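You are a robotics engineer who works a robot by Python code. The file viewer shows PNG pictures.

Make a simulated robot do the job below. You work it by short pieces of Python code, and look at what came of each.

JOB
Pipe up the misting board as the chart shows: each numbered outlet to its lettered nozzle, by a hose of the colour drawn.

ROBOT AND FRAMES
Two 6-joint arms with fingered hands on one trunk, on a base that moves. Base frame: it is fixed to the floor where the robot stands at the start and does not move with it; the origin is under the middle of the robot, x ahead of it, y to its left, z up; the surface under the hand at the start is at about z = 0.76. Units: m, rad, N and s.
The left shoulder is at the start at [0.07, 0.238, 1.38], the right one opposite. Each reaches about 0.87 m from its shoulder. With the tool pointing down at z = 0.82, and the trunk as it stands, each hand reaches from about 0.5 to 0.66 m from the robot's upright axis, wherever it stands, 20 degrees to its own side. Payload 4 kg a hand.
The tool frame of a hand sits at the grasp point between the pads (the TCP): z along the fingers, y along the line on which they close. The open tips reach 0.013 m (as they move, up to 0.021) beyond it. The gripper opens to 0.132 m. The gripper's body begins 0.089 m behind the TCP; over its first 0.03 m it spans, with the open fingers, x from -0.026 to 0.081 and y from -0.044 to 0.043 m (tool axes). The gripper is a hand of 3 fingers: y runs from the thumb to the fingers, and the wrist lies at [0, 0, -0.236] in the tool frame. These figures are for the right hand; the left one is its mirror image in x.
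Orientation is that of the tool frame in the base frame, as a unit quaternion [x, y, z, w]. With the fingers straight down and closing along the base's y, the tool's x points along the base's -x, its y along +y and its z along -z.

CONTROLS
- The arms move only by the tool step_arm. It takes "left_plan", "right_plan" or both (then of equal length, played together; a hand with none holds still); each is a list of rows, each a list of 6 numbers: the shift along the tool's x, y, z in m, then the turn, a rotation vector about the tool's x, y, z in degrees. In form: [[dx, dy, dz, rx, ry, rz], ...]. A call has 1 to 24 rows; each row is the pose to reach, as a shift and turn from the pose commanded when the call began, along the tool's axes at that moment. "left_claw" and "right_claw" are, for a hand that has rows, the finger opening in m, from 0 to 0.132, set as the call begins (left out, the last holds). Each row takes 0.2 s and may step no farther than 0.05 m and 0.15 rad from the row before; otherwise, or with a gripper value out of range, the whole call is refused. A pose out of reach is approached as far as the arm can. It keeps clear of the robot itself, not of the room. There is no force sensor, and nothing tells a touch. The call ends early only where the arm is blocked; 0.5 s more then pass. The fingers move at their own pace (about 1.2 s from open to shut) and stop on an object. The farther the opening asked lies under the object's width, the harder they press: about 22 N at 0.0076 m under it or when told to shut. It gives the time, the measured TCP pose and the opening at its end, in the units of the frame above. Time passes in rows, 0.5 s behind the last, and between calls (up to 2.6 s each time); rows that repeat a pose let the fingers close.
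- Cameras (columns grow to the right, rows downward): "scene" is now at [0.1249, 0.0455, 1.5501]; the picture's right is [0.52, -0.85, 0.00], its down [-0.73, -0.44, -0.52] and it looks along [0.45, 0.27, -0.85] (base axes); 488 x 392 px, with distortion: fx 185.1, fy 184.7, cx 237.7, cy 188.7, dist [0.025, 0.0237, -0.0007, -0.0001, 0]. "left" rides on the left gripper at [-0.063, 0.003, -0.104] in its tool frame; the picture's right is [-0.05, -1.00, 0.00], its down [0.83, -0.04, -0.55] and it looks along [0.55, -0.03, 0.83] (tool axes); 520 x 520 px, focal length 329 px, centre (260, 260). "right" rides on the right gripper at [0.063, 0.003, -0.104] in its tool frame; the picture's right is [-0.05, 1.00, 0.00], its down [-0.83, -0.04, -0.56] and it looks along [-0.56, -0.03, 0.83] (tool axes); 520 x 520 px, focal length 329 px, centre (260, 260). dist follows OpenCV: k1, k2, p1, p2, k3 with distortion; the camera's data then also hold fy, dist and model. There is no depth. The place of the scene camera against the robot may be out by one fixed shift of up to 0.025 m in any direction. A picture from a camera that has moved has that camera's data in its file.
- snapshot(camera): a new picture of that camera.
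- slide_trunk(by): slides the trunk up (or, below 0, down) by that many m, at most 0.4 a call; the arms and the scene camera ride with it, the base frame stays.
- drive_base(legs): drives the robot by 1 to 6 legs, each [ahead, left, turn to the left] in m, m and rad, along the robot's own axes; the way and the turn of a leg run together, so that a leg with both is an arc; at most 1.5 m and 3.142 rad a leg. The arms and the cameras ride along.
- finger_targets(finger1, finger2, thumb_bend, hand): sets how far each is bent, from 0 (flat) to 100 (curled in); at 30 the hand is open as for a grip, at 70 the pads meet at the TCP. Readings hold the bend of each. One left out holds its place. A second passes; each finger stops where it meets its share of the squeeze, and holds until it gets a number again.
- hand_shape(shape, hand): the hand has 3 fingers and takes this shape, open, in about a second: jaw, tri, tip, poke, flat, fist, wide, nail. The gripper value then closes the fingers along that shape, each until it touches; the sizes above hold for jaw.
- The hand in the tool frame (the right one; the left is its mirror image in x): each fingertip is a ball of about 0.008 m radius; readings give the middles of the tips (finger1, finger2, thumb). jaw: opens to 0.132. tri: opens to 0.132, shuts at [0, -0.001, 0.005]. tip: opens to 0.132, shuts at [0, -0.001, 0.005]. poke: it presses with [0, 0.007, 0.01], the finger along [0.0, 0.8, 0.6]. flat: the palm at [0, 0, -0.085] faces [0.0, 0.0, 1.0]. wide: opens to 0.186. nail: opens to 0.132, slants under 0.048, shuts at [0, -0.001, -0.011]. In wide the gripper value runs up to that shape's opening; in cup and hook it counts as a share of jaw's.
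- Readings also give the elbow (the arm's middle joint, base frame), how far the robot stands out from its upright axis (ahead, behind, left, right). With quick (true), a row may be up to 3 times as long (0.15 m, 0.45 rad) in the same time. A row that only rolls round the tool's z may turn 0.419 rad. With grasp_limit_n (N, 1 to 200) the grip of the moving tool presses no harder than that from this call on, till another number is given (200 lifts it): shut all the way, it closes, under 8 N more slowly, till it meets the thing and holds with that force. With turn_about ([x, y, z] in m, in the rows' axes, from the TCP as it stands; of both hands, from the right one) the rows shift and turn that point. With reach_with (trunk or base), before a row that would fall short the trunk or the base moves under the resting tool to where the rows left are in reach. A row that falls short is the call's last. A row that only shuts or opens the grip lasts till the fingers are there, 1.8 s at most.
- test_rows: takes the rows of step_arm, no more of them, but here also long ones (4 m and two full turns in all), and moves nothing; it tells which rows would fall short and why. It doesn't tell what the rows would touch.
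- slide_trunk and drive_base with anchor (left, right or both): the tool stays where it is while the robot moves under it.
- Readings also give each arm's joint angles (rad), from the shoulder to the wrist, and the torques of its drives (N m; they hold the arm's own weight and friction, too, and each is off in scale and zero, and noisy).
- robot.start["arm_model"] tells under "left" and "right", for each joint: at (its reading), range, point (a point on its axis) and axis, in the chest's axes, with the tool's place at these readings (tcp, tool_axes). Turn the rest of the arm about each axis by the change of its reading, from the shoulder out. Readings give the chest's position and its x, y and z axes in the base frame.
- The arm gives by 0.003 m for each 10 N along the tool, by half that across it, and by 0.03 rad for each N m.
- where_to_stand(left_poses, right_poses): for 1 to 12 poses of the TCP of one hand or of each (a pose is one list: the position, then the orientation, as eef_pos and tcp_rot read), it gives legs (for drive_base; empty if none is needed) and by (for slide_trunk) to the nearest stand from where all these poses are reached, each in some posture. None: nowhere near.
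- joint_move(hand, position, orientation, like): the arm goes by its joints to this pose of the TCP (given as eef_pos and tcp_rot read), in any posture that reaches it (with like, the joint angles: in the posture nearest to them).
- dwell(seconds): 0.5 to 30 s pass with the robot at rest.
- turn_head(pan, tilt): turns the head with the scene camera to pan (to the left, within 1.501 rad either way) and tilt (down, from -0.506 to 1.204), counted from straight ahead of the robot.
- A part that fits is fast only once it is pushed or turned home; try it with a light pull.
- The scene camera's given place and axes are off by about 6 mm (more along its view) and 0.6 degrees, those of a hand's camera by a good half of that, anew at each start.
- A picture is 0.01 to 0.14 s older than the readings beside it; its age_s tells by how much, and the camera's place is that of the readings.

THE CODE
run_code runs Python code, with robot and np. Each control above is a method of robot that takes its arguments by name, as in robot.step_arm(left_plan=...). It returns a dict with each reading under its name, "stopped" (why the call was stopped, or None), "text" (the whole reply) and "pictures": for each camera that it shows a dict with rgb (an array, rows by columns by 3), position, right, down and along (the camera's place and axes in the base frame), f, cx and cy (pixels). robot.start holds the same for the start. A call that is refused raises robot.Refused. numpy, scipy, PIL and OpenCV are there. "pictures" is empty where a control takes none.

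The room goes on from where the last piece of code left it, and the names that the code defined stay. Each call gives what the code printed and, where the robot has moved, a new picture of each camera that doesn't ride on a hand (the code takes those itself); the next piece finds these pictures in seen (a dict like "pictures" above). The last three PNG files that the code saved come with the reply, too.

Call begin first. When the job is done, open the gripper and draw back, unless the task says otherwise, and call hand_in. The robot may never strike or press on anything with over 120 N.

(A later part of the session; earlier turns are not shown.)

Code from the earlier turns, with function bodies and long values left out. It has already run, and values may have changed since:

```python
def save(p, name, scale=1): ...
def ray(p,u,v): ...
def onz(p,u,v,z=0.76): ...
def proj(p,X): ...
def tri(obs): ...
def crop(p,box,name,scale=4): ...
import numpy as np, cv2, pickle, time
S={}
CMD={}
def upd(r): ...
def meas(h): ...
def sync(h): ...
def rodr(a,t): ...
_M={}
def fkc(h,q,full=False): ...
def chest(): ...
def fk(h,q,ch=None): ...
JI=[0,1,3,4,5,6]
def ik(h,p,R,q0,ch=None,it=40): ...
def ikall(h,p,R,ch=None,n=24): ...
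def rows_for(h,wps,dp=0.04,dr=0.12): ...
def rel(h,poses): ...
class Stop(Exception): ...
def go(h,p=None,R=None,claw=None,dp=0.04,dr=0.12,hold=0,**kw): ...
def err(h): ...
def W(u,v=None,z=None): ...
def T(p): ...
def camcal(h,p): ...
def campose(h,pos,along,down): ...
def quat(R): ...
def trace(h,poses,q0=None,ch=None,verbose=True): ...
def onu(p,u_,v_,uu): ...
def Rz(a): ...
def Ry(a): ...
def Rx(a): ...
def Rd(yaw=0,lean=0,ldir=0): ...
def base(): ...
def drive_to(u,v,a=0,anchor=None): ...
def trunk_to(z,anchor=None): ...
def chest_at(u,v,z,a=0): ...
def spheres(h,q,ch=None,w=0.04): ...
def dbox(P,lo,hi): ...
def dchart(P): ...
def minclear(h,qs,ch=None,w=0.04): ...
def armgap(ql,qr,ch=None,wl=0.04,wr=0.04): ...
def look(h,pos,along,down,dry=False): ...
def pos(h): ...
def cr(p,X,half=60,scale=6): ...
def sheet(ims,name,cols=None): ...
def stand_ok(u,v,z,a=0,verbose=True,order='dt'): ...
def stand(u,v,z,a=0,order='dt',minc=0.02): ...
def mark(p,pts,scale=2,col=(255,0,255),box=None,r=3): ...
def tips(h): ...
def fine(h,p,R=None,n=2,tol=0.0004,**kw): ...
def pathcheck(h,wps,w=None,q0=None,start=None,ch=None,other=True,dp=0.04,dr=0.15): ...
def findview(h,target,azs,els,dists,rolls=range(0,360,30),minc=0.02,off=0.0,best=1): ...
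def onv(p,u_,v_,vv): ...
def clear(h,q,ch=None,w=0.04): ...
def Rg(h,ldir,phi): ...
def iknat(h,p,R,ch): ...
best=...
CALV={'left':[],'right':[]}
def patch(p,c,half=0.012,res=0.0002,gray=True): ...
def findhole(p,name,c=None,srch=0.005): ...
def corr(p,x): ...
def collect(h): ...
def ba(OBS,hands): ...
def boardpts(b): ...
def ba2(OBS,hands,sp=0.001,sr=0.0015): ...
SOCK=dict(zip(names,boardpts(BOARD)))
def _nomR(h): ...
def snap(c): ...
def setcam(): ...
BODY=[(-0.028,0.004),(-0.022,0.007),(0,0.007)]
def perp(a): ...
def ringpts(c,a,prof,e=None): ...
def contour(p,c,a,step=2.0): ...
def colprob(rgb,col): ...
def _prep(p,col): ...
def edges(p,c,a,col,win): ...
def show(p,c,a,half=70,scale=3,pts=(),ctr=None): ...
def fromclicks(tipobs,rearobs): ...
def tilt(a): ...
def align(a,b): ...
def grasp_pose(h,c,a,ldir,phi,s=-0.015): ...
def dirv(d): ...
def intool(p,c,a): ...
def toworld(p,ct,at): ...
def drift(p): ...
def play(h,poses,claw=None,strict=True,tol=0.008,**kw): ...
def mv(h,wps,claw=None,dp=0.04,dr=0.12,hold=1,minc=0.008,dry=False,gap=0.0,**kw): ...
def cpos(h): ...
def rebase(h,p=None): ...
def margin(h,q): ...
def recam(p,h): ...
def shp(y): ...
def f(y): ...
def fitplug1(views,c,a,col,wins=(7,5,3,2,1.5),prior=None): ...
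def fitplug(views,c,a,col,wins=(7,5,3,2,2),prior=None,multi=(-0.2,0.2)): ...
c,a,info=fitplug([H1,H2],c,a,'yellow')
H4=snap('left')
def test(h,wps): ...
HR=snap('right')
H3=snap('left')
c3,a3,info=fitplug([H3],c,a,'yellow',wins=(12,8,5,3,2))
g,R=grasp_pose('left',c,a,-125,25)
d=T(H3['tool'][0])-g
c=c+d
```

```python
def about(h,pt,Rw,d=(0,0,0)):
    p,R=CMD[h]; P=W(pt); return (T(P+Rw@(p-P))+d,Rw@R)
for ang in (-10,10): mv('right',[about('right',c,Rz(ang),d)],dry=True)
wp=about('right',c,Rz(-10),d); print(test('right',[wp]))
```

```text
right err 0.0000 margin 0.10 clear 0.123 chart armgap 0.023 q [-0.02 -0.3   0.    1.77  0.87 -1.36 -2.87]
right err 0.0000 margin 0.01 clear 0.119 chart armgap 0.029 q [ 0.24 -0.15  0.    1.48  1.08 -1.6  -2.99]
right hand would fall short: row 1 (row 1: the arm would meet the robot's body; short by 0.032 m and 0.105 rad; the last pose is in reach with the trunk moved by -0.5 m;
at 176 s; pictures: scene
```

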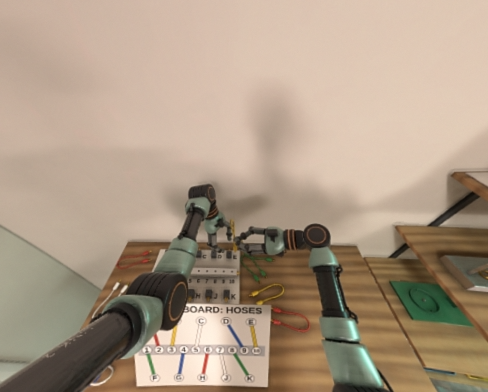

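```python
dA=np.array([0.0194,0.023,0.001]); dB=dA-d
wp=about('right',c,Rz(-3),dA); print(test('right',[wp]),mv('right',[wp],dry=True))
print(test('left',[(cpos('left')+dB,None)]))
mv('right',[wp],dp=0.005,dr=0.01,hold=5); c=c+dA
print(test('left',[(cpos('left')+dB,None)]))
mv('left',[(cpos('left')+dB,None)],dp=0.005,hold=3); upd(robot.dwell(seconds=1.5))
H4=snap('left'); HR=snap('right')
c4,a4,info=fitplug([H4],c,a,'yellow'); print(c4,a4,info, intool(H4,c4,a4),intool(H4,c4-0.015*a4,a4))
sheet([show(H4,c4,a4,110,2.5,pts=[T(t) for t in tips('left')]),mark(HR,[],550/520)],'a.png')
```

```text
right err 0.0000 margin 0.12 clear 0.131 chart armgap 0.044 q [ 0.07 -0.16  0.    1.7   1.03 -1.44 -2.88]
every row is in reach True
every row is in reach
every row is in reach
[0.7395 0.1018 0.986 ] [ 0.4666  0.8298 -0.3063] {'n': [91], 'med': 0.66, 'score': 48.8, 'sh': array([-0.1,  0. ])} (array([-0.0102, -0.0034,  0.0074]), array([-0.9942,  0.092 , -0.0553])) (array([ 0.0048, -0.0048,  0.0082]), array([-0.9942,  0.092 , -0.0553]))
at 182 s; pictures: scene, a.png
```

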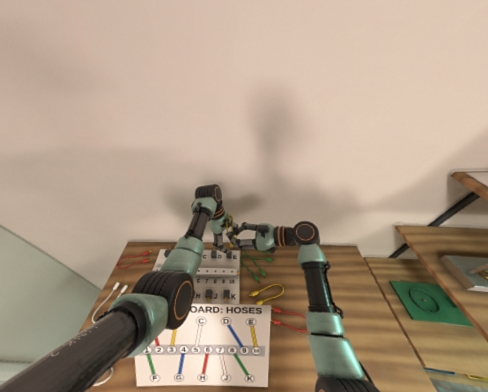

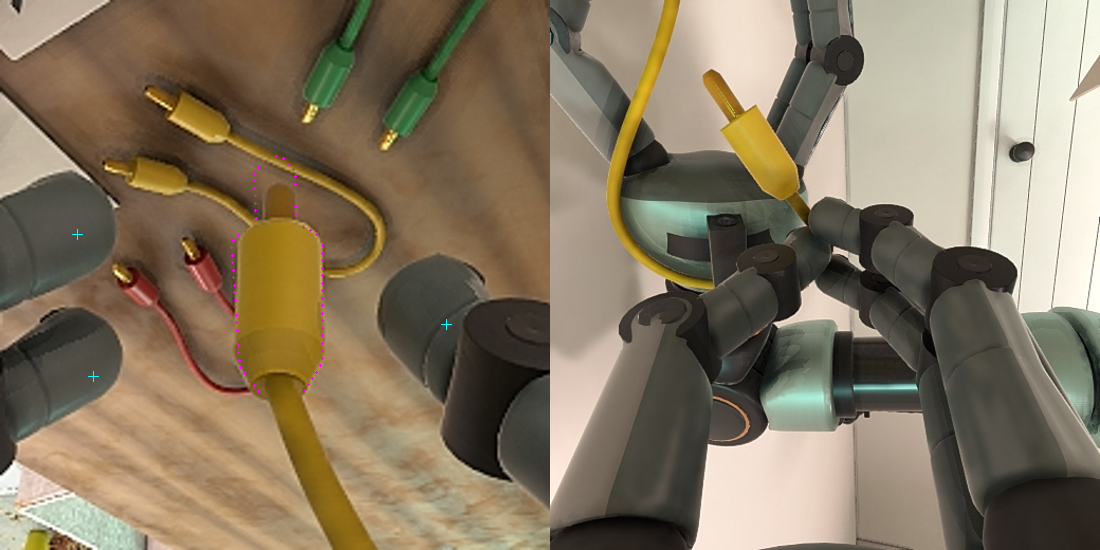

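```python
lib13=r'''
def coarse(p,c,a,col,rad=25):
    pb=_prep(p,col)[0].astype(np.float32); h=cv2.convexHull(proj(p,ringpts(W(c),W(a),BODY)).astype(np.float32))[:,0]
    lo=np.floor(h.min(0)).astype(int)-7; hi=np.ceil(h.max(0)).astype(int)+7
    m=np.zeros((hi[1]-lo[1],hi[0]-lo[0]),np.uint8); cv2.fillConvexPoly(m,np.round(h-lo).astype(np.int32),1)
    ring=cv2.dilate(m,np.ones((11,11),np.uint8))-m; t=(m-0.8*ring).astype(np.float32)
    pad=rad+100; P=cv2.copyMakeBorder(pb,pad,pad,pad,pad,cv2.BORDER_CONSTANT,value=0)
    win=P[lo[1]-rad+pad:hi[1]+rad+pad,lo[0]-rad+pad:hi[0]+rad+pad]
    sc=cv2.matchTemplate(win,t,cv2.TM_CCORR); i,j=np.unravel_index(sc.argmax(),sc.shape); d=np.array([j-rad,i-rad])
    z=(W(c)-p['position'])@p['along']
    return T(W(c)+(d[0]*p['right']+d[1]*p['down'])*z/p['f']),sc.max()/m.sum()
def fit(views,c,a,col,sa=0.12,sc=0.006,rad=25):
    c=np.array(c,float); a=np.array(a,float)/np.linalg.norm(a)
    if rad:
        if len(views)==1: c,_=coarse(views[0],c,a,col,rad)
        else:
            ob=[(p,*proj(p,W(coarse(p,c,a,col,rad)[0]))[0]) for p in views]
            A=np.eye(3)*0.003;b=A@W(c)
            for p,u_,v_ in ob:
                o,d=ray(p,u_,v_); M=np.eye(3)-np.outer(d,d); A=A+M; b=b+M@o
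            c=T(np.linalg.solve(A,b))
    c0=c.copy();a0=a.copy()
    return fitplug(views,c,a,col,wins=(5,4,3,2,2),prior=lambda cc,aa:np.r_[(aa-a0)/sa,(cc-c0)/sc]*0.7,multi=(-0.12,0.12))
'''
open('lib13.py','w').write(lib13); exec(lib13)
c4,a4,info=fit([H4],c,a,'yellow'); print(c,c4,a4,info,intool(H4,c4-0.015*a4,a4))
show(H4,c4,a4,110,2.5,pts=[T(t) for t in tips('left')]).save('a.png')
```

```text
[0.7314 0.0963 0.9771] [0.7348 0.0934 0.9773] [-0.0017  0.0073 -1.    ] {'n': [89], 'med': 0.36, 'score': 64.9, 'sh': array([-0.,  0.])} (array([ 0.0011, -0.0045,  0.005 ]), array([-0.3658, -0.0076,  0.9307]))
at 182 s; pictures: a.png
```

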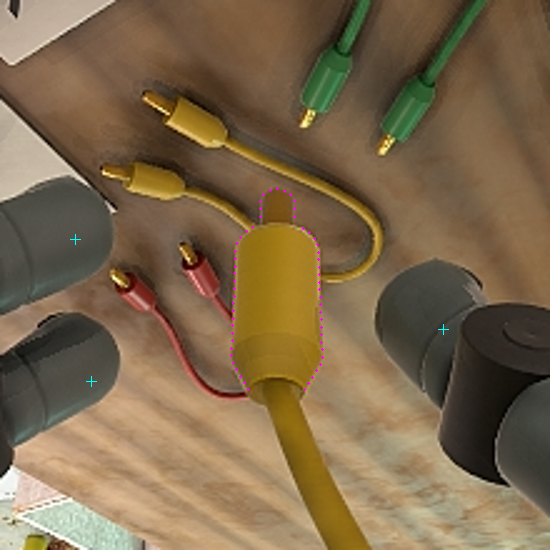

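```python
Rl=CMD['left'][1]
mv('left',[(cpos('left')+T(Rl@np.array([0.0005,-0.004,0])),None)],dp=0.004,hold=2)
r=go('left',claw=0.0,hold=0,grasp_limit_n=6); upd(robot.dwell(seconds=2)); print(S['left_width'],S['left_fingertips'],S['left_bend'])
G1=snap('left'); c5,a5,info=fit([G1],c4,a4,'yellow',sa=0.3); print(c5,a5,info,intool(G1,c5-0.015*a5,a5))
r=go('left',claw=0.0,hold=2,grasp_limit_n=20); upd(robot.dwell(seconds=1)); print(S['left_width'],S['left_fingertips'],S['left_bend'])
G2=snap('left'); c6,a6,info=fit([G2],c5,a5,'yellow',sa=0.3); print(c6,a6,info,intool(G2,c6-0.015*a6,a6))
sheet([show(G1,c5,a5,90,3,pts=[T(t) for t in tips('left')]),show(G2,c6,a6,90,3)],'a.png')
```

```text
0.0013 [[-0.0125, 0.007, 0.0047], [0.012, 0.0106, 0.0064], [-0.0001, -0.0094, 0.004]] [70.0, 68.0, 70.0]
[0.7276 0.087  0.9876] [ 0.2555 -0.098  -0.9618] {'n': [64], 'med': 1.05, 'score': 24.7, 'sh': array([-0. ,  0.1])} (array([ 0.0116,  0.0068, -0.0011]), array([-0.4104, -0.2789,  0.8682]))
0.0 [[-0.0118, 0.0002, 0.003], [0.0119, 0.003, 0.0031], [0.0007, -0.0033, 0.0025]] [73.0, 72.0, 72.0]
[0.7076 0.0703 0.9764] [-0.0814 -0.4581 -0.8851] {'n': [41], 'med': 0.42, 'score': 25.8, 'sh': array([-0., -0.])} (array([0.0237, 0.0124, 0.0169]), array([ 0.0723, -0.2104,  0.9749]))
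at 188 s; pictures: scene, a.png
```

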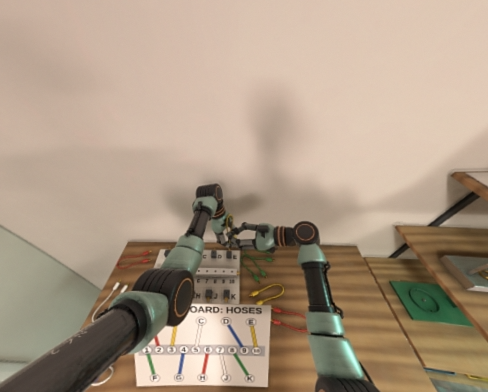

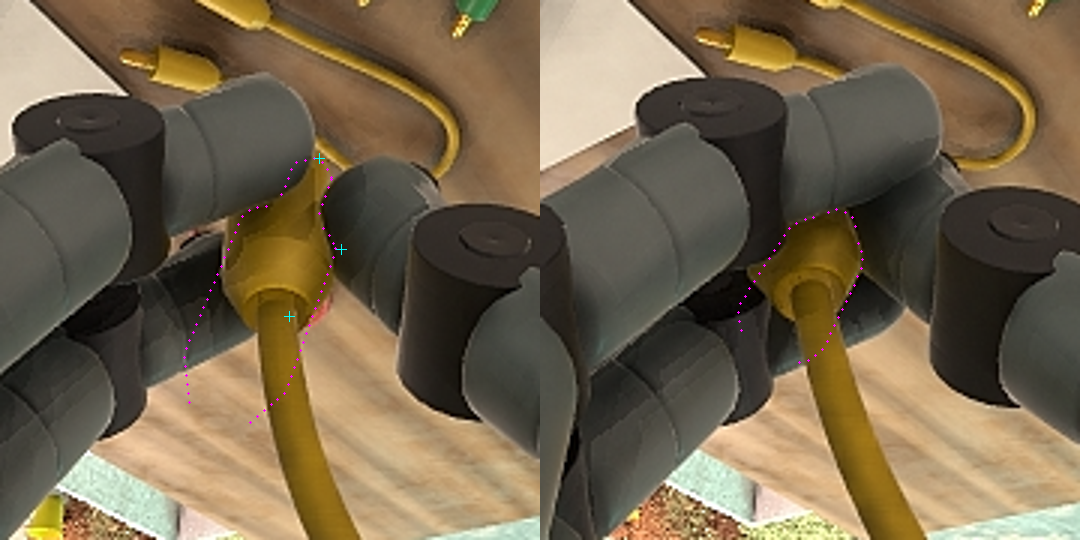

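```python
HR=snap('right')
sheet([mark(G2,[],1.5),mark(HR,[],1.5)],'a.png')
```

```text
at 188 s; pictures: a.png
```

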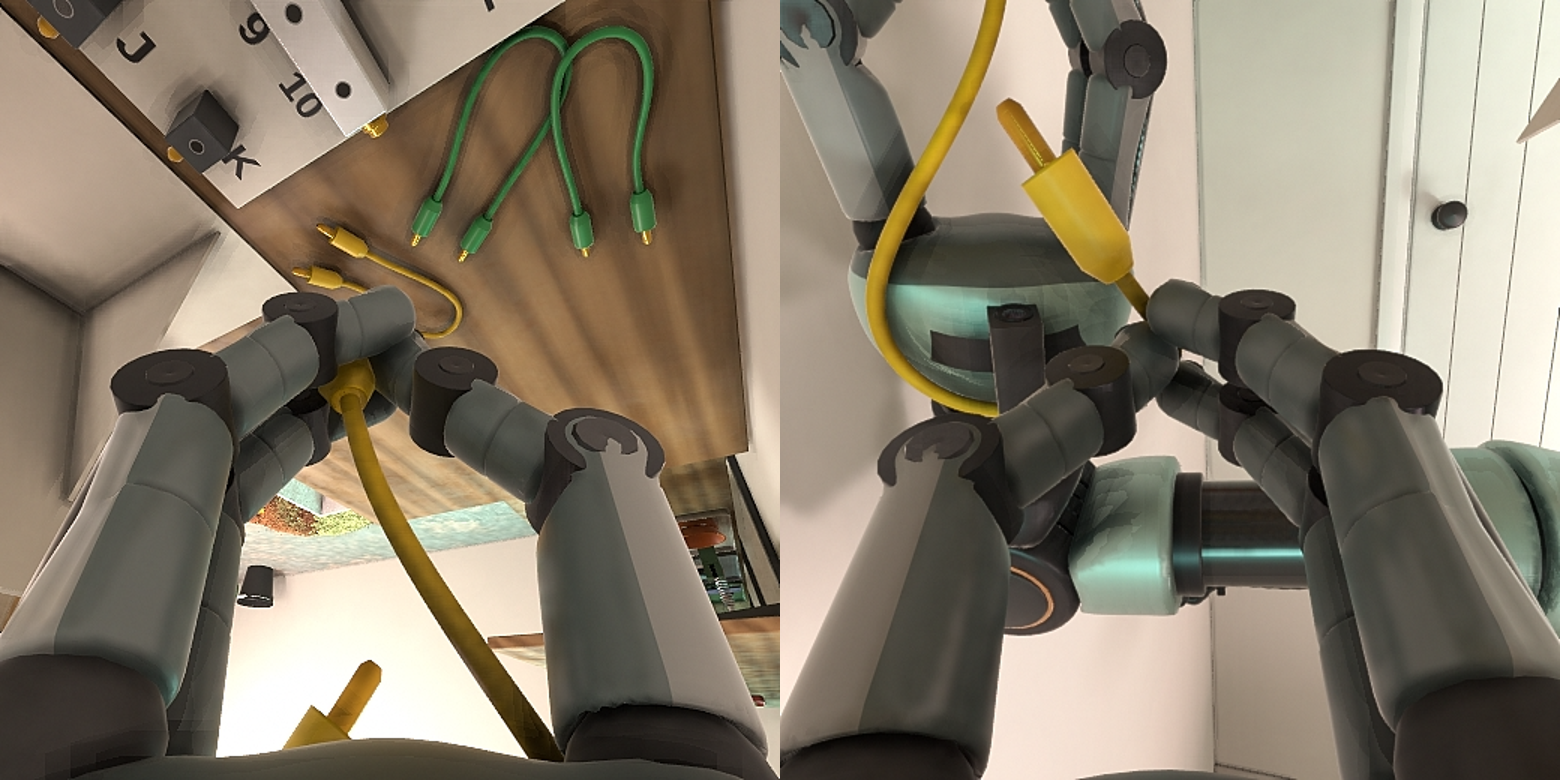

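```python
mv('right',[(cpos('right')+[0.01,-0.05,-0.05],None)],dp=0.01,hold=3)
HR=snap('right'); G3=snap('left')
sheet([show(HR,None,None,100,4,ctr=pos('left'),pts=[T(t) for t in tips('left')]),mark(G3,[],800/520)],'a.png')
```

```text
right err 0.0039 margin 0.00 clear 0.129 chart armgap 0.029 q [ 0.09  0.    0.    1.53  1.21 -1.37 -3.  ]
Traceback (most recent call last):
  File "code52", line 2, in <module>
    mv('right',[(cpos('right')+[0.01,-0.05,-0.05],None)],dp=0.01,hold=3)
    ~~^^^^^^^^^^^^^^^^^^^^^^^^^^^^^^^^^^^^^^^^^^^^^^^^^^^^^^^^^^^^^^^^^^
Stop: plan refused
at 188 s; pictures: none, as the robot has not moved
```

```python
wp=about('right',cpos('right'),Rz(-22),(-0.01,-0.05,-0.05)); print(test('right',[wp]))
mv('right',[wp],dp=0.01,dr=0.05,hold=3)
HR=snap('right'); G3=snap('left')
sheet([show(HR,None,None,100,4,ctr=pos('left'),pts=[T(t) for t in tips('left')]),mark(G3,[],800/520)],'a.png')
```

```text
every row is in reach
at 191 s; pictures: scene, a.png
```

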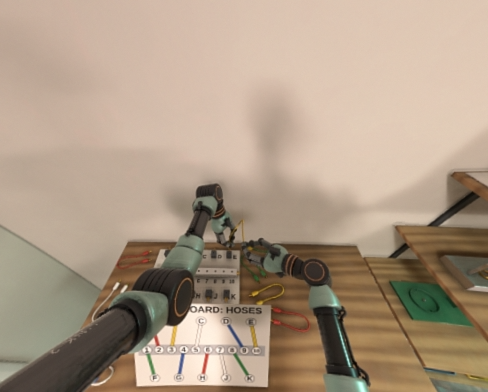

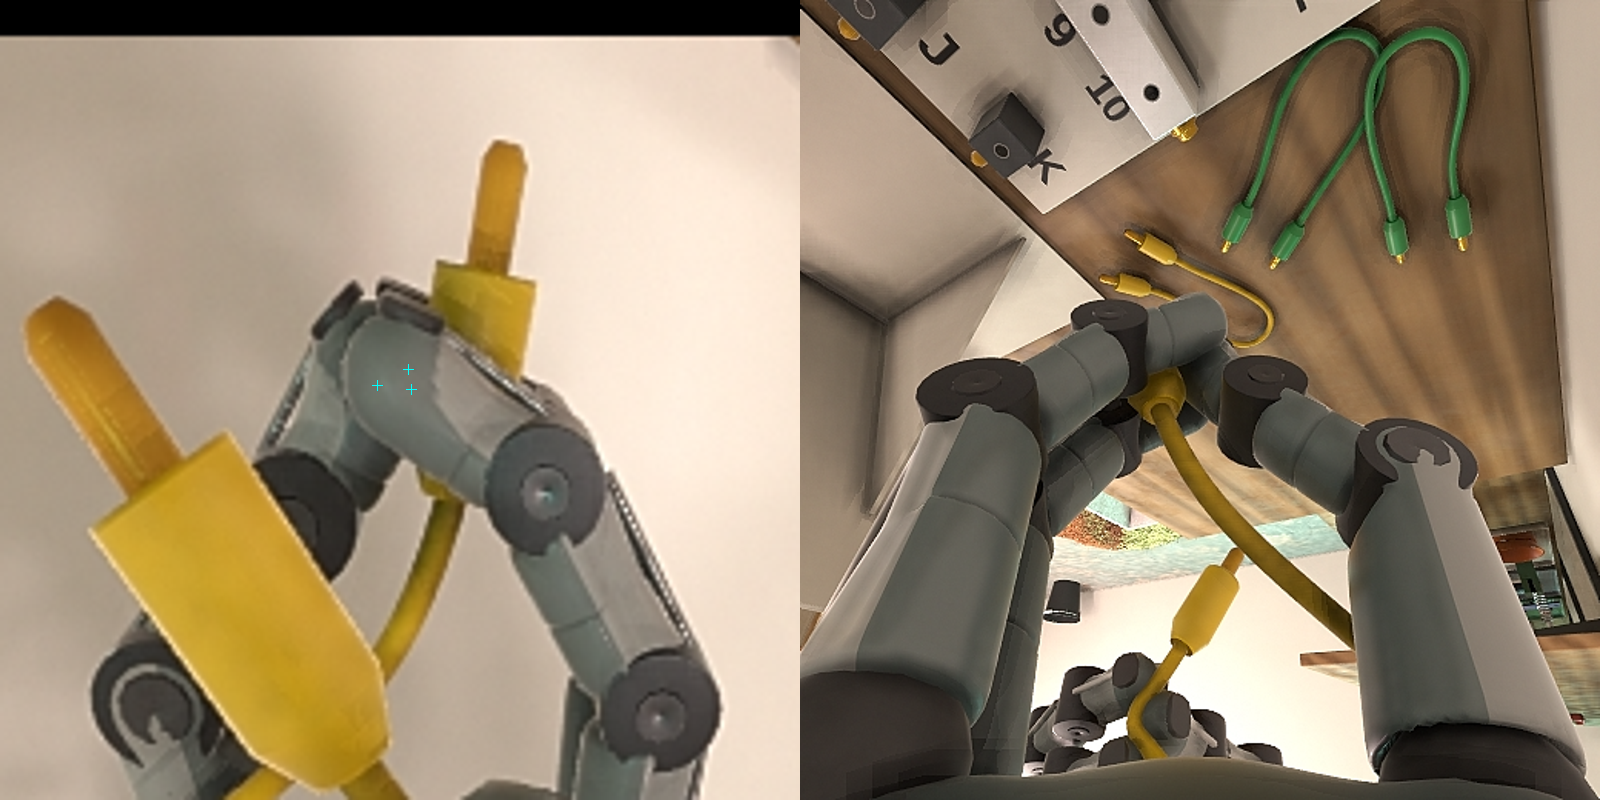

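```python
m=proj(HR,W(pos('left')))[0]; x0,y0=int(m[0])-100,int(m[1])-100
px=lambda x,y:(x0+x/4-.5,y0+y/4-.5)
rear=tri([(HR,*px(447,497)),(G3,(1161-800)*520/800-.5,407*520/800-.5)]); print(rear)
o,d=ray(HR,*px(504,140)); b=(rear[0]-o)@d; disc=0.042**2-(np.linalg.norm(rear[0]-o)**2-b*b); print(disc)
for sg in (1,-1):
    tip=o+d*(b+sg*np.sqrt(max(disc,0))); aa=T(tip-rear[0])/0.042; cc=T(tip)-0.014*aa
    r=fit([HR,G3],cc,aa,'yellow',sa=0.2,rad=0); print(sg,intool(G3,cc,aa),intool(G3,*r[:2]),r[2])
    if sg==1 or r[2]['score']>best[2]['score']: best=r
sheet([show(p,*best[:2],70,4) for p in (HR,G3)],'a.png')
```

```text
(array([0.6811, 0.2911, 1.0097]), [array([ 3., -0.]), array([5.1, 0.2])])
-4.115029295261876e-05
1 (array([-0.0003,  0.0114,  0.0137]), array([0.006 , 0.1827, 0.9949])) (array([-0.0004,  0.0129,  0.0139]), array([-0.0543,  0.1889,  0.9805])) {'n': [61, 26], 'med': 0.18, 'score': 73.4, 'sh': array([-2.1,  0.5, -1.2, -0.2])}
-1 (array([-0.0003,  0.0114,  0.0137]), array([0.006 , 0.1827, 0.9949])) (array([-0.0004,  0.0129,  0.0139]), array([-0.0543,  0.1889,  0.9805])) {'n': [61, 26], 'med': 0.18, 'score': 73.4, 'sh': array([-2.1,  0.5, -1.2, -0.2])}
at 191 s; pictures: a.png
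```

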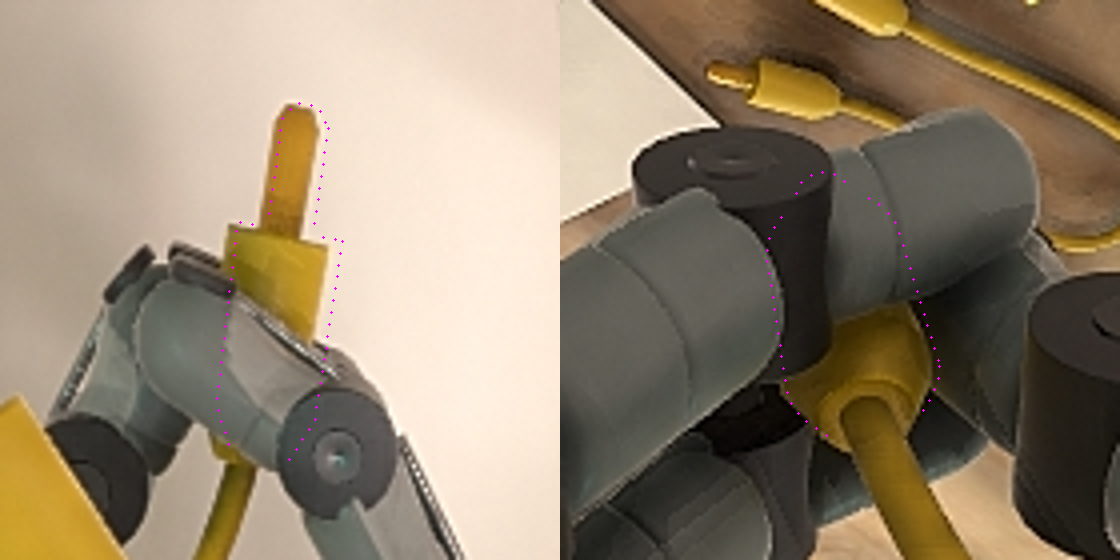

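```python
print(S['left_joint torques'])
r=go('left',claw=0.025,hold=3); print(S['left_width'],S['left_fingertips'],S['left_bend'])
HR=snap('right'); G3=snap('left')
sheet([show(HR,None,None,100,3,ctr=pos('left')),show(G3,None,None,100,3,ctr=pos('left'))],'a.png')
```

```text
[14.82, -4.72, -0.26, 6.1, 0.36, -0.29, -0.2]
0.025 [[-0.0123, 0.0215, 0.0049], [0.0126, 0.0202, 0.0055], [0.0001, -0.0226, 0.0036]] [62.0, 63.0, 63.0]
at 193 s; pictures: scene, a.png
```

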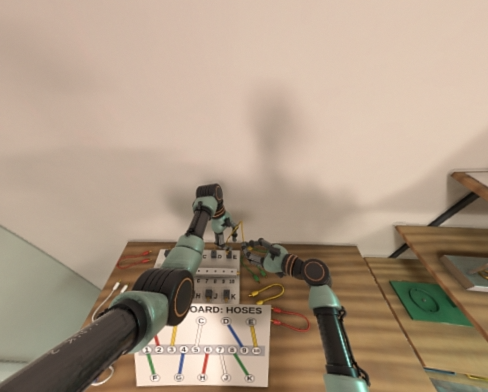

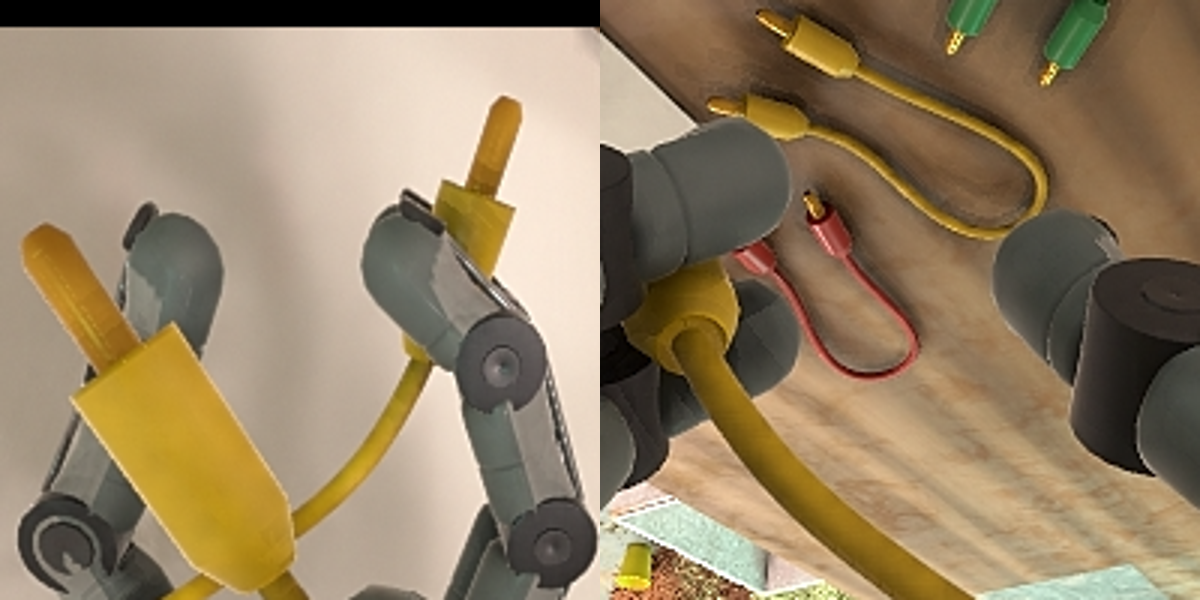

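```python
ims=[]
for f1,f2 in [(54,63),(44,63)]:
    r=upd(robot.finger_targets(finger1=f1,finger2=f2,hand='left')); print(S['left_fingertips'],S['left_bend'])
    HR=snap('right'); G3=snap('left'); ims+=[show(HR,None,None,100,2,ctr=pos('left')),show(G3,None,None,130,400/260,ctr=pos('left'))]
sheet(ims,'a.png')
```

```text
[[-0.0123, 0.0326, 0.0061], [0.0126, 0.0186, 0.0057], [0.0001, -0.0226, 0.0036]] [54.0, 63.0, 63.0]
[[-0.0124, 0.0514, 0.0052], [0.0113, 0.0199, 0.0055], [0.0001, -0.0226, 0.0036]] [44.0, 63.0, 63.0]
at 197 s; pictures: scene, a.png
```

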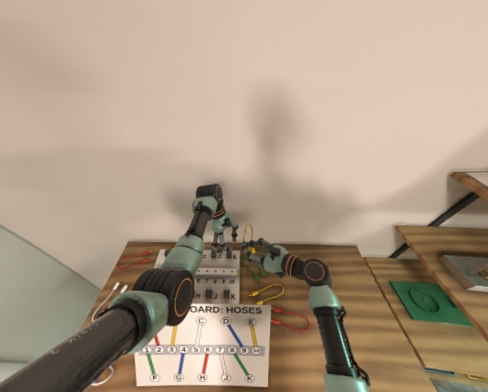

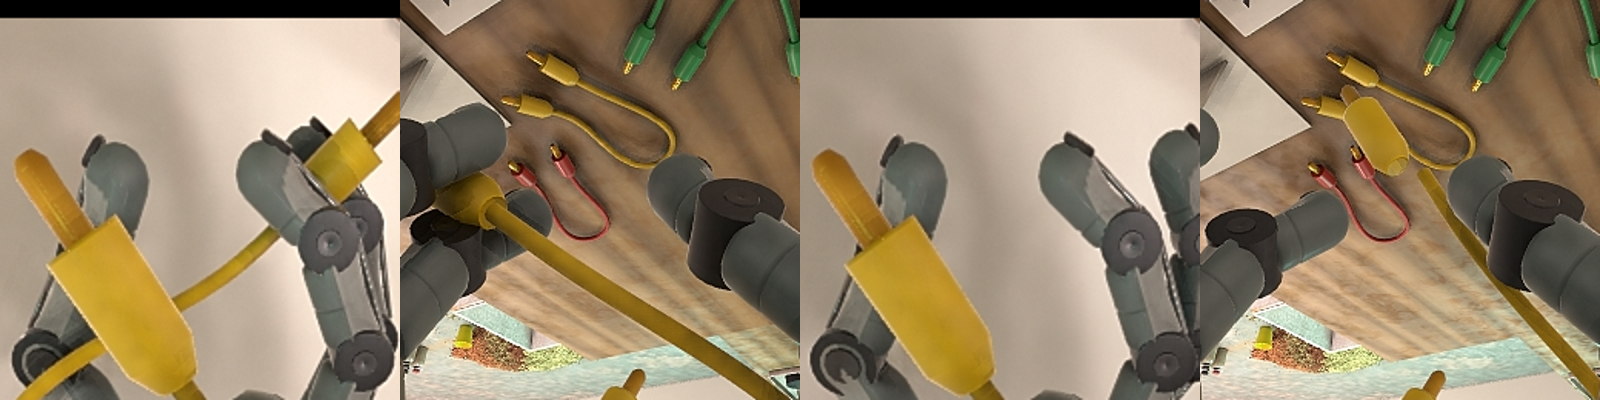

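```python
upd(robot.dwell(seconds=1)); G3=snap('left')
mv('left',[(cpos('left')+[0.0,0.07,-0.02],None)],claw=0.07,dp=0.015); upd(robot.dwell(seconds=2))
G4=snap('left'); HR=snap('right'); print(S['left_shape'],S['left_fingertips'],pos('right'))
sheet([mark(p,[],1) for p in (G3,G4,HR)],'a.png')
```

```text
jaw [[-0.0122, 0.0431, 0.0049], [0.0117, 0.0435, 0.0057], [-0.0005, -0.0426, 0.0044]] [0.6842 0.0331 1.0697]
at 204 s; pictures: scene, a.png
```

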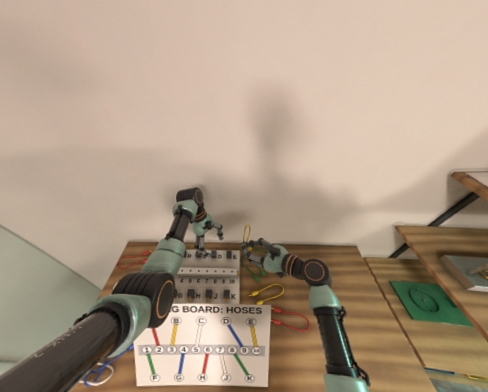

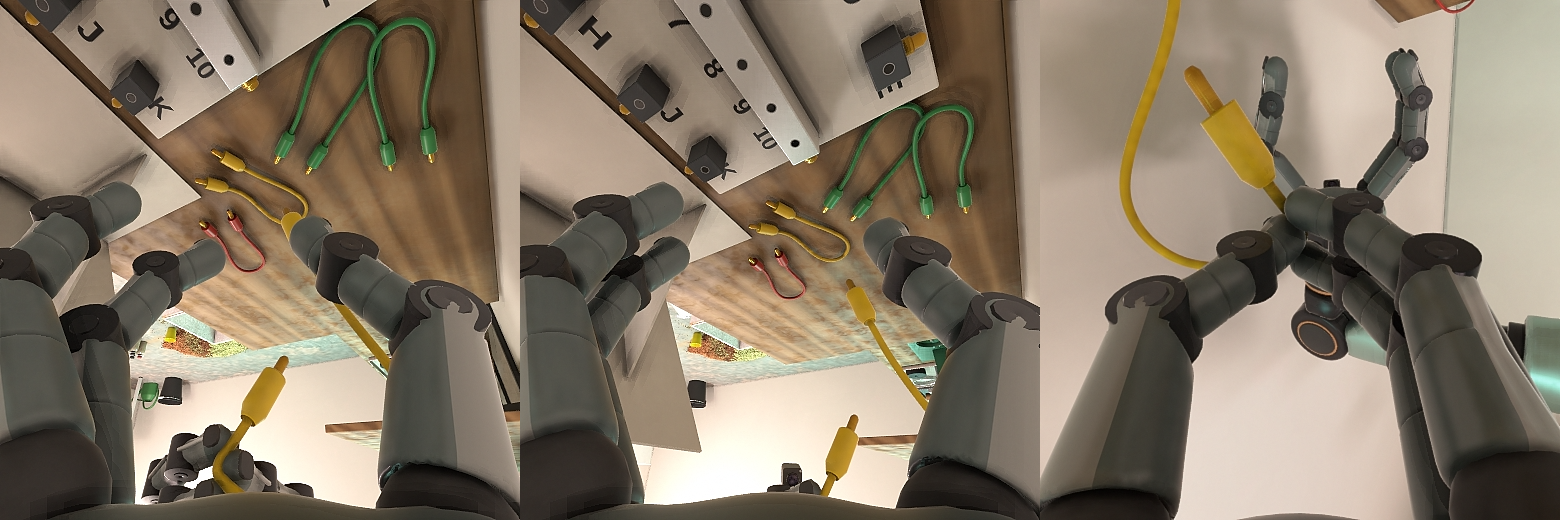

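```python
mv('left',[(cpos('left')+[0.0,0.0,0.02],None)])
p_,R_=CMD['right']; mv('right',[(cpos('right')+[0.01,0.05,0.05],Rz(22)@R_)],dp=0.01,dr=0.04,hold=4); upd(robot.dwell(seconds=3))
H1=snap('left'); c,a,info=fit([H1],c4,a4,'yellow',rad=40); print(c,a,info)
g,R=grasp_pose('left',c,a,-125,22); print(g,pos('left'))
mv('left',[(g+[0,0.03,0],R)],claw=0.04,dp=0.015,hold=2); upd(robot.dwell(seconds=1)); H2=snap('left')
c,a,info=fit([H1,H2],c,a,'yellow'); print(c,a,info)
g,R=grasp_pose('left',c,a,-125,22); print(g,test('left',[(g,R)]))
sheet([show(p,c,a,60,3) for p in (H1,H2)],'a.png')
```

```text
[0.7254 0.0903 0.9744] [-0.2458 -0.104  -0.9637] {'n': [65], 'med': 0.25, 'score': 54.3, 'sh': array([-0.,  0.])}
[0.7328 0.0926 0.9924] [0.7374 0.1626 0.9974]
left err 0.0006 margin 0.15 clear -0.010 wall armgap 0.074 q [ 0.99 -0.12  0.    0.19  0.39 -1.62  2.6 ]
Traceback (most recent call last):
  File "code58", line 6, in <module>
    mv('left',[(g+[0,0.03,0],R)],claw=0.04,dp=0.015,hold=2); upd(robot.dwell(seconds=1)); H2=snap('left')
    ~~^^^^^^^^^^^^^^^^^^^^^^^^^^^^^^^^^^^^^^^^^^^^^^^^^^^^^
Stop: plan refused
at 211 s; pictures: scene
```

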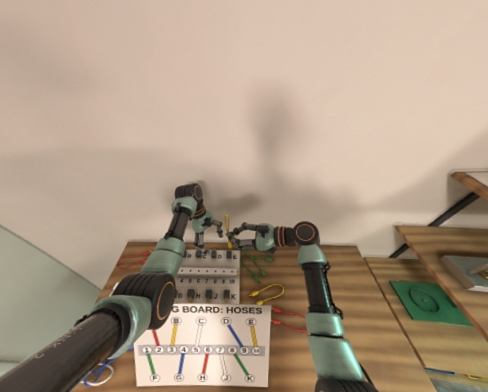

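```python
def gp2(h,c,a,aa,ldir,phi,s=-0.015):
    aa=np.array(aa,float)/np.linalg.norm(aa); return grasp_pose(h,c+s*a-s*aa,aa,ldir,phi,s)
aa=(-0.08,0.03,-1)
g,R=gp2('left',c,a,aa,-125,22)
mv('left',[(g+[0,0.035,0],R)],claw=0.04,dp=0.015,hold=2); upd(robot.dwell(seconds=1)); H2=snap('left')
c,a,info=fit([H1,H2],c,a,'yellow'); print(c,a,info)
g,R=gp2('left',c,a,aa,-125,22); print(g,test('left',[(g,R)]))
mv('left',[(g,R)],dp=0.008,hold=2); upd(robot.dwell(seconds=1)); H3=snap('left')
c,a,info=fit([H3],c,a,'yellow'); print(c,a,info,intool(H3,c-0.015*a,a))
show(H3,c,a,90,3,pts=[T(t) for t in tips('left')]).save('a.png')
```

```text
[0.7264 0.0928 0.9758] [-0.2456 -0.1326 -0.9602] {'n': [65, 73], 'med': 0.3, 'score': 112.0, 'sh': array([ 0.3,  0.1, -0.1, -0.2])}
[0.7331 0.0949 0.9944] every row is in reach
[0.7277 0.0869 0.9784] [-0.2922 -0.126  -0.948 ] {'n': [76], 'med': 0.33, 'score': 57.7, 'sh': array([-0.,  0.])} (array([ 0.0049, -0.0011,  0.0027]), array([-0.1294,  0.0886,  0.9876]))
at 216 s; pictures: scene, a.png
```

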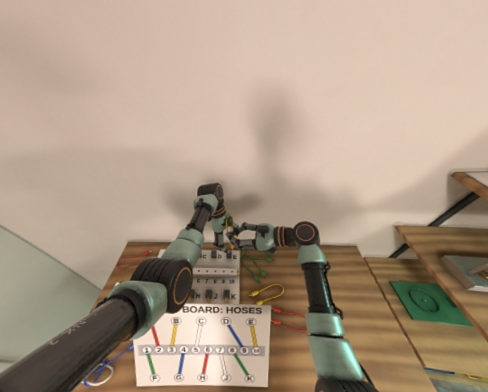

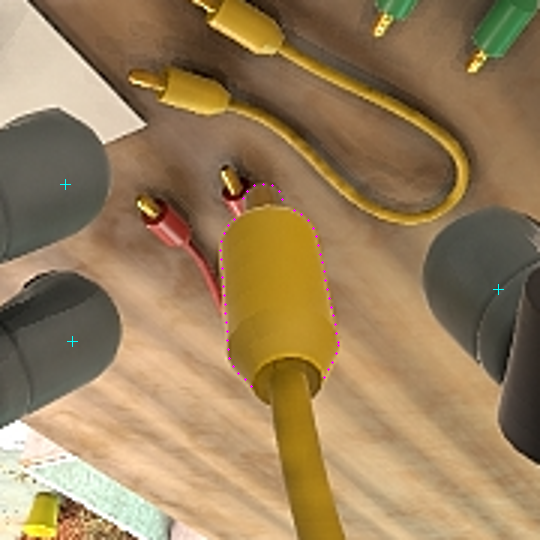

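```python
Rl=CMD['left'][1]
mv('left',[(cpos('left')+T(Rl@np.array([0.003,-0.002,0])),None)],dp=0.004,hold=2)
ims=[];cc,aa=c,a
for w in (0.013,0.009,0.0055):
    r=go('left',claw=w,hold=2,grasp_limit_n=20); upd(robot.dwell(seconds=0.5)); G=snap('left')
    cc,aa,info=fit([G],cc,aa,'yellow',rad=8); print(w,S['left_width'],S['left_fingertips'],intool(G,cc-0.015*aa,aa),info)
    ims.append(show(G,cc,aa,60,4))
sheet(ims,'a.png')
```

```text
0.013 0.0116 [[-0.0124, 0.0123, 0.0047], [0.0122, 0.0124, 0.0049], [-0.0001, -0.0134, 0.0026]] (array([0.0024, 0.002 , 0.0003]), array([-0.1523,  0.0818,  0.985 ])) {'n': [76], 'med': 0.35, 'score': 53.0, 'sh': array([-0., -0.])}
0.009 0.0085 [[-0.0119, 0.0098, 0.0043], [0.0122, 0.0125, 0.0044], [0.0004, -0.012, 0.0046]] (array([0.0026, 0.0025, 0.0008]), array([-0.1828,  0.0735,  0.9804])) {'n': [62], 'med': 0.31, 'score': 48.7, 'sh': array([ 0., -0.])}
0.0055 0.0065 [[-0.0122, 0.0097, 0.005], [0.0119, 0.0116, 0.0053], [0.0004, -0.012, 0.0046]] (array([0.0025, 0.0029, 0.0013]), array([-0.1542,  0.0488,  0.9868])) {'n': [58], 'med': 0.28, 'score': 42.7, 'sh': array([ 0., -0.])}
at 222 s; pictures: scene, a.png
```

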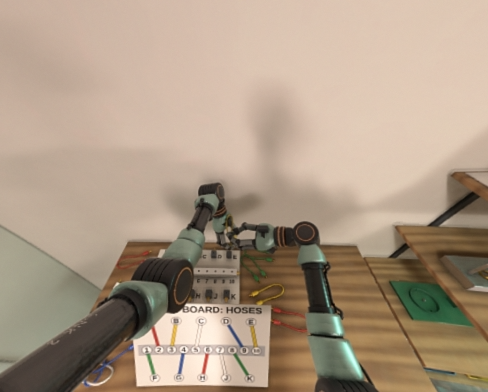

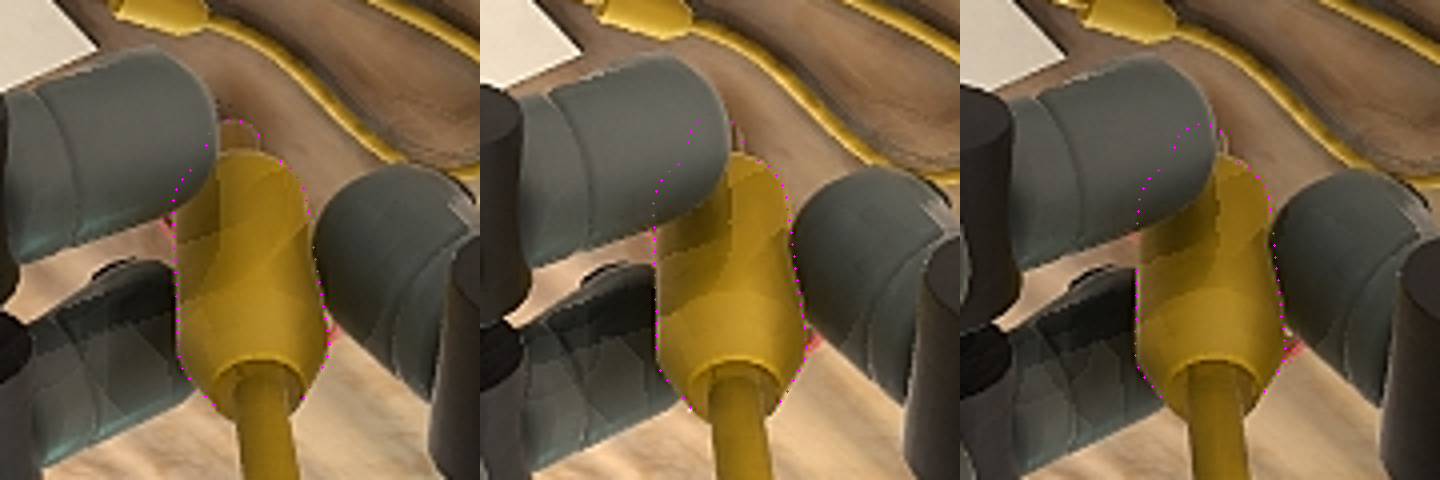

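```python
wp=about('right',cpos('right'),Rz(-25),(-0.03,-0.05,-0.09)); print(test('right',[wp]))
mv('right',[wp],dp=0.012,dr=0.05,hold=1)
go('right',claw=0.06,hold=4)
mv('right',[(cpos('right')+[-0.04,-0.07,0.0],None)],dp=0.012,claw=0.12,hold=3); upd(robot.dwell(seconds=2))
HR=snap('right'); G=snap('left'); print(S['left_fingertips'])
sheet([mark(HR,[],1.4).rotate(180),mark(G,[],1.4).rotate(180)],'a.png')
```

```text
every row is in reach
right err 0.0000 margin 0.00 clear 0.041 chart armgap 0.032 q [-0.29 -0.14  0.    1.77  1.07 -0.94 -3.  ]
Traceback (most recent call last):
  File "code61", line 3, in <module>
    mv('right',[wp],dp=0.012,dr=0.05,hold=1)
    ~~^^^^^^^^^^^^^^^^^^^^^^^^^^^^^^^^^^^^^^
Stop: plan refused
at 222 s; pictures: scene
```

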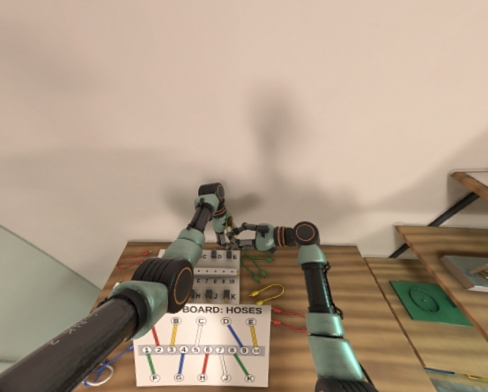

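```python
wp=about('right',cpos('right'),Rz(-25),(-0.01,-0.05,-0.05))
mv('right',[wp],dp=0.012,dr=0.05,hold=1)
go('right',claw=0.06,hold=4)
mv('right',[(cpos('right')+[-0.01,-0.08,0.0],Rz(-18)@CMD['right'][1])],dp=0.012,claw=0.12,hold=3); upd(robot.dwell(seconds=2))
HR=snap('right'); G=snap('left'); print(S['left_fingertips'])
sheet([mark(HR,[],1.4).rotate(180),mark(G,[],1.4).rotate(180)],'a.png')
```

```text
[[-0.0124, 0.0087, 0.0049], [0.0122, 0.0109, 0.006], [0.0004, -0.012, 0.0046]]
at 231 s; pictures: scene, a.png
```

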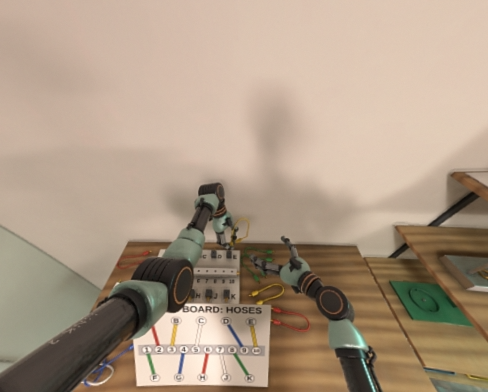

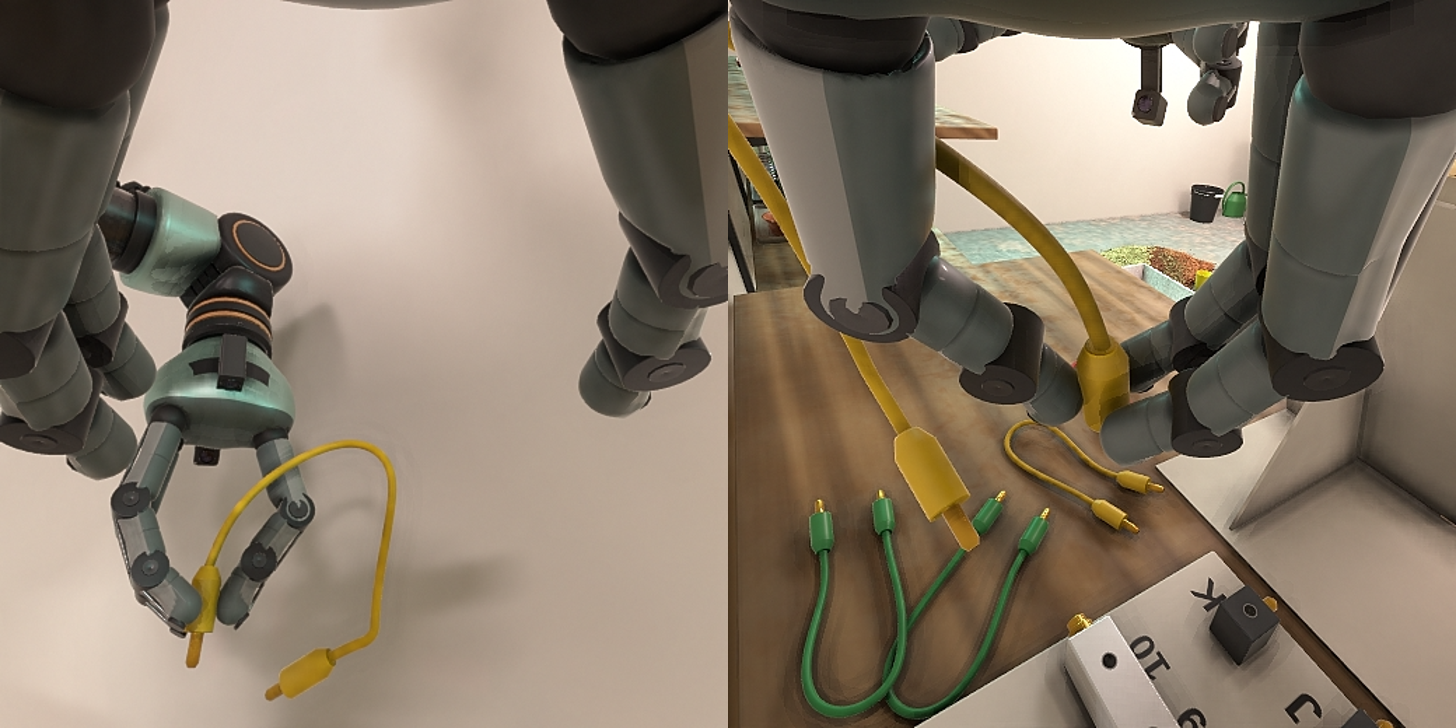

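```python
cc,aa,info=fit([G,HR],cc,aa,'yellow',rad=8); print(cc,aa,intool(G,cc,aa),info)
INH=intool(G,cc,aa)
mv('right',[((0.62,-0.13,1.15),Rd(10,55,10))],dp=0.025)
mv('left',[((0.66,0.22,1.08),Rg('left',-170,12)),(None,Rg('left',140,10)),((0.66,0.24,1.08),Rg('left',90,10))],dp=0.02,dr=0.08)
stand(0.28,0.15,1.47); print(base(),pos('left'),pos('right'))
rebase('right'); G=rebase('left'); c1,a1=toworld(G,*INH); c1,a1,info=fit([G],c1,a1,'yellow',rad=6); print(intool(G,c1,a1),info,S['left_fingertips'])
```

```text
[0.7283 0.0904 0.9801] [-0.2596 -0.0871 -0.9618] (array([-0.0016,  0.0031,  0.0135]), array([-0.1795,  0.0832,  0.9802])) {'n': [60, 59], 'med': 0.13, 'score': 103.9, 'sh': array([-1.3, -0.1, -2.5,  0.1])}
right err 0.0078 margin 0.00 clear 0.079 chart armgap 0.119 q [-0.58 -0.29  0.    2.51  0.14 -1.03 -2.03]
Traceback (most recent call last):
  File "code63", line 4, in <module>
    mv('right',[((0.62,-0.13,1.15),Rd(10,55,10))],dp=0.025)
    ~~^^^^^^^^^^^^^^^^^^^^^^^^^^^^^^^^^^^^^^^^^^^^^^^^^^^^^
Stop: plan refused
at 231 s; pictures: none, as the robot has not moved
```

```python
mv('right',[((0.71,-0.15,1.12),Rd(15,55,15))],dp=0.025)
mv('left',[((0.68,0.22,1.03),Rg('left',-170,12)),(None,Rg('left',140,10)),((0.66,0.24,1.03),Rg('left',90,10))],dp=0.02,dr=0.08)
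stand(0.28,0.15,1.47); print(base(),pos('left'),pos('right'))
rebase('right'); G=rebase('left'); c1,a1=toworld(G,*INH); c1,a1,info=fit([G],c1,a1,'yellow',rad=6); print(intool(G,c1,a1),info,S['left_fingertips'])
```

```text
left err 0.0240 margin 0.00 clear 0.027 wall armgap 0.171 q [ 0.17 -0.32  0.    1.75 -0.51 -1.89 -0.12]
Traceback (most recent call last):
  File "code64", line 3, in <module>
    mv('left',[((0.68,0.22,1.03),Rg('left',-170,12)),(None,Rg('left',140,10)),((0.66,0.24,1.03),Rg('left',90,10))],dp=0.02,dr=0.08)
    ~~^^^^^^^^^^^^^^^^^^^^^^^^^^^^^^^^^^^^^^^^^^^^^^^^^^^^^^^^^^^^^^^^^^^^^^^^^^^^^^^^^^^^^^^^^^^^^^^^^^^^^^^^^^^^^^^^^^^^^^^^^^^^^
Stop: plan refused
at 232 s; pictures: scene
```

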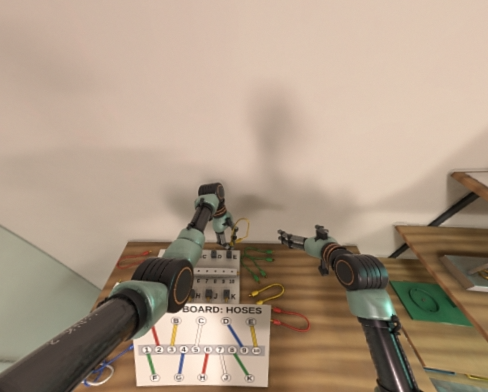

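```python
wp=[((0.68,0.25,0.98),Rg('left',-170,5)),((0.68,0.29,0.97),Rg('left',140,5)),((0.68,0.29,0.97),Rg('left',90,10))]
mv('left',wp,dp=0.02,dr=0.08)
stand(0.28,0.15,1.47); print(base(),pos('left'),pos('right'))
rebase('right'); G=rebase('left'); c1,a1=toworld(G,*INH); c1,a1,info=fit([G],c1,a1,'yellow',rad=6); print(intool(G,c1,a1),info,S['left_fingertips'])
```

```text
[0.2788 0.1485 0.008 ] [0.7567 0.3906 0.9611] [ 0.787  -0.046   1.1123]
(array([-0.001 ,  0.0036,  0.0162]), array([-0.2371,  0.0777,  0.9684])) {'n': [61], 'med': 0.3, 'score': 48.5, 'sh': array([-0., -0.])} [[-0.0124, 0.0087, 0.0049], [0.0122, 0.0109, 0.006], [0.0004, -0.012, 0.0046]]
at 244 s; pictures: scene
```

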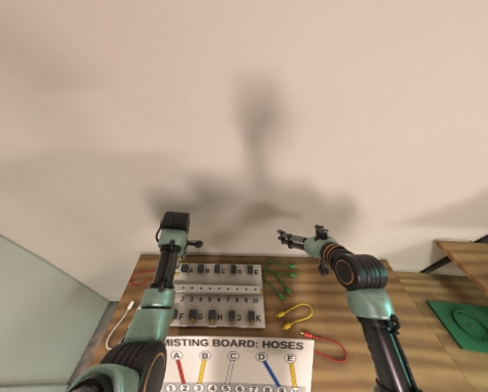

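```python
lib14=r'''
def margin(h,q):
    rng=_M[h]['rng']; m=np.minimum(q-rng[:,0],rng[:,1]-q); m[1]=min(m[1],q[1]+0.325); m[3]=min(m[3],q[3]-0.15); return m[JI].min()
'''
open('lib14.py','w').write(lib14); exec(lib14)
upd(robot.hand_shape(shape='wide',hand='right'))
CALV['right']=[]
for tg,az,el,d,ro in [((0.71,0.16,0.8),-100,65,0.36,90),((0.71,0.16,0.8),-130,60,0.33,45),((0.71,0.16,0.8),-90,45,0.28,0),((0.71,0.16,0.8),-80,70,0.28,330),((0.71,0.16,0.8),-100,35,0.24,20),((0.71,0.16,0.8),-90,55,0.25,180),((0.71,0.16,0.8),-110,50,0.22,90),((0.71,0.18,0.8),-90,30,0.25,120)]:
    vs=findview('right',tg,[az,az-15,az+15],[el,el-10],[d,d+0.04],rolls=[ro,ro+20,ro-20,ro+40,ro-40])
    if not vs: print('none',az,el); continue
    if 'in reach' not in test('right',[(vs[0]['p'],vs[0]['R'])]): print('blocked'); continue
    mv('right',[(vs[0]['p'],vs[0]['R'])],hold=3); upd(robot.dwell(seconds=0.5)); p=snap('right'); CALV['right'].append(p['raw']); print({k:np.round(vs[0][k],2) for k in ('az','el','roll','d','q')})
sheet([mark(p,[W(s) for s in SOCK.values()],0.75) for p in CALV['right']],'a.png',cols=4)
```

```text
{'az': np.int64(-85), 'el': np.int64(65), 'roll': np.int64(50), 'd': np.float64(0.36), 'q': array([-0.19,  0.08,  0.  ,  1.88,  0.9 , -1.25,  0.79])}
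{'az': np.int64(-115), 'el': np.int64(60), 'roll': np.int64(45), 'd': np.float64(0.33), 'q': array([-0.57, -0.13,  0.  ,  1.98,  0.81, -0.76,  0.76])}
{'az': np.int64(-75), 'el': np.int64(45), 'roll': np.int64(40), 'd': np.float64(0.28), 'q': array([ 0.27,  0.15,  0.  ,  0.75,  1.49, -1.42, -0.09])}
{'az': np.int64(-80), 'el': np.int64(70), 'roll': np.int64(350), 'd': np.float64(0.28), 'q': array([ 0.27, -0.03,  0.  ,  1.15,  0.87, -1.7 , -0.42])}
{'az': np.int64(-100), 'el': np.int64(35), 'roll': np.int64(40), 'd': np.float64(0.24), 'q': array([-0.  ,  0.09,  0.  ,  0.76,  1.95, -1.17, -0.33])}
none -90 55
{'az': np.int64(-95), 'el': np.int64(40), 'roll': np.int64(50), 'd': np.float64(0.22), 'q': array([-0.06,  0.04,  0.  ,  0.95,  1.74, -1.  , -0.04])}
{'az': np.int64(-90), 'el': np.int64(30), 'roll': np.int64(80), 'd': np.float64(0.25), 'q': array([-0.11,  0.06,  0.  ,  1.07,  1.68, -0.9 ,  0.56])}
at 269 s; pictures: scene, a.png
```

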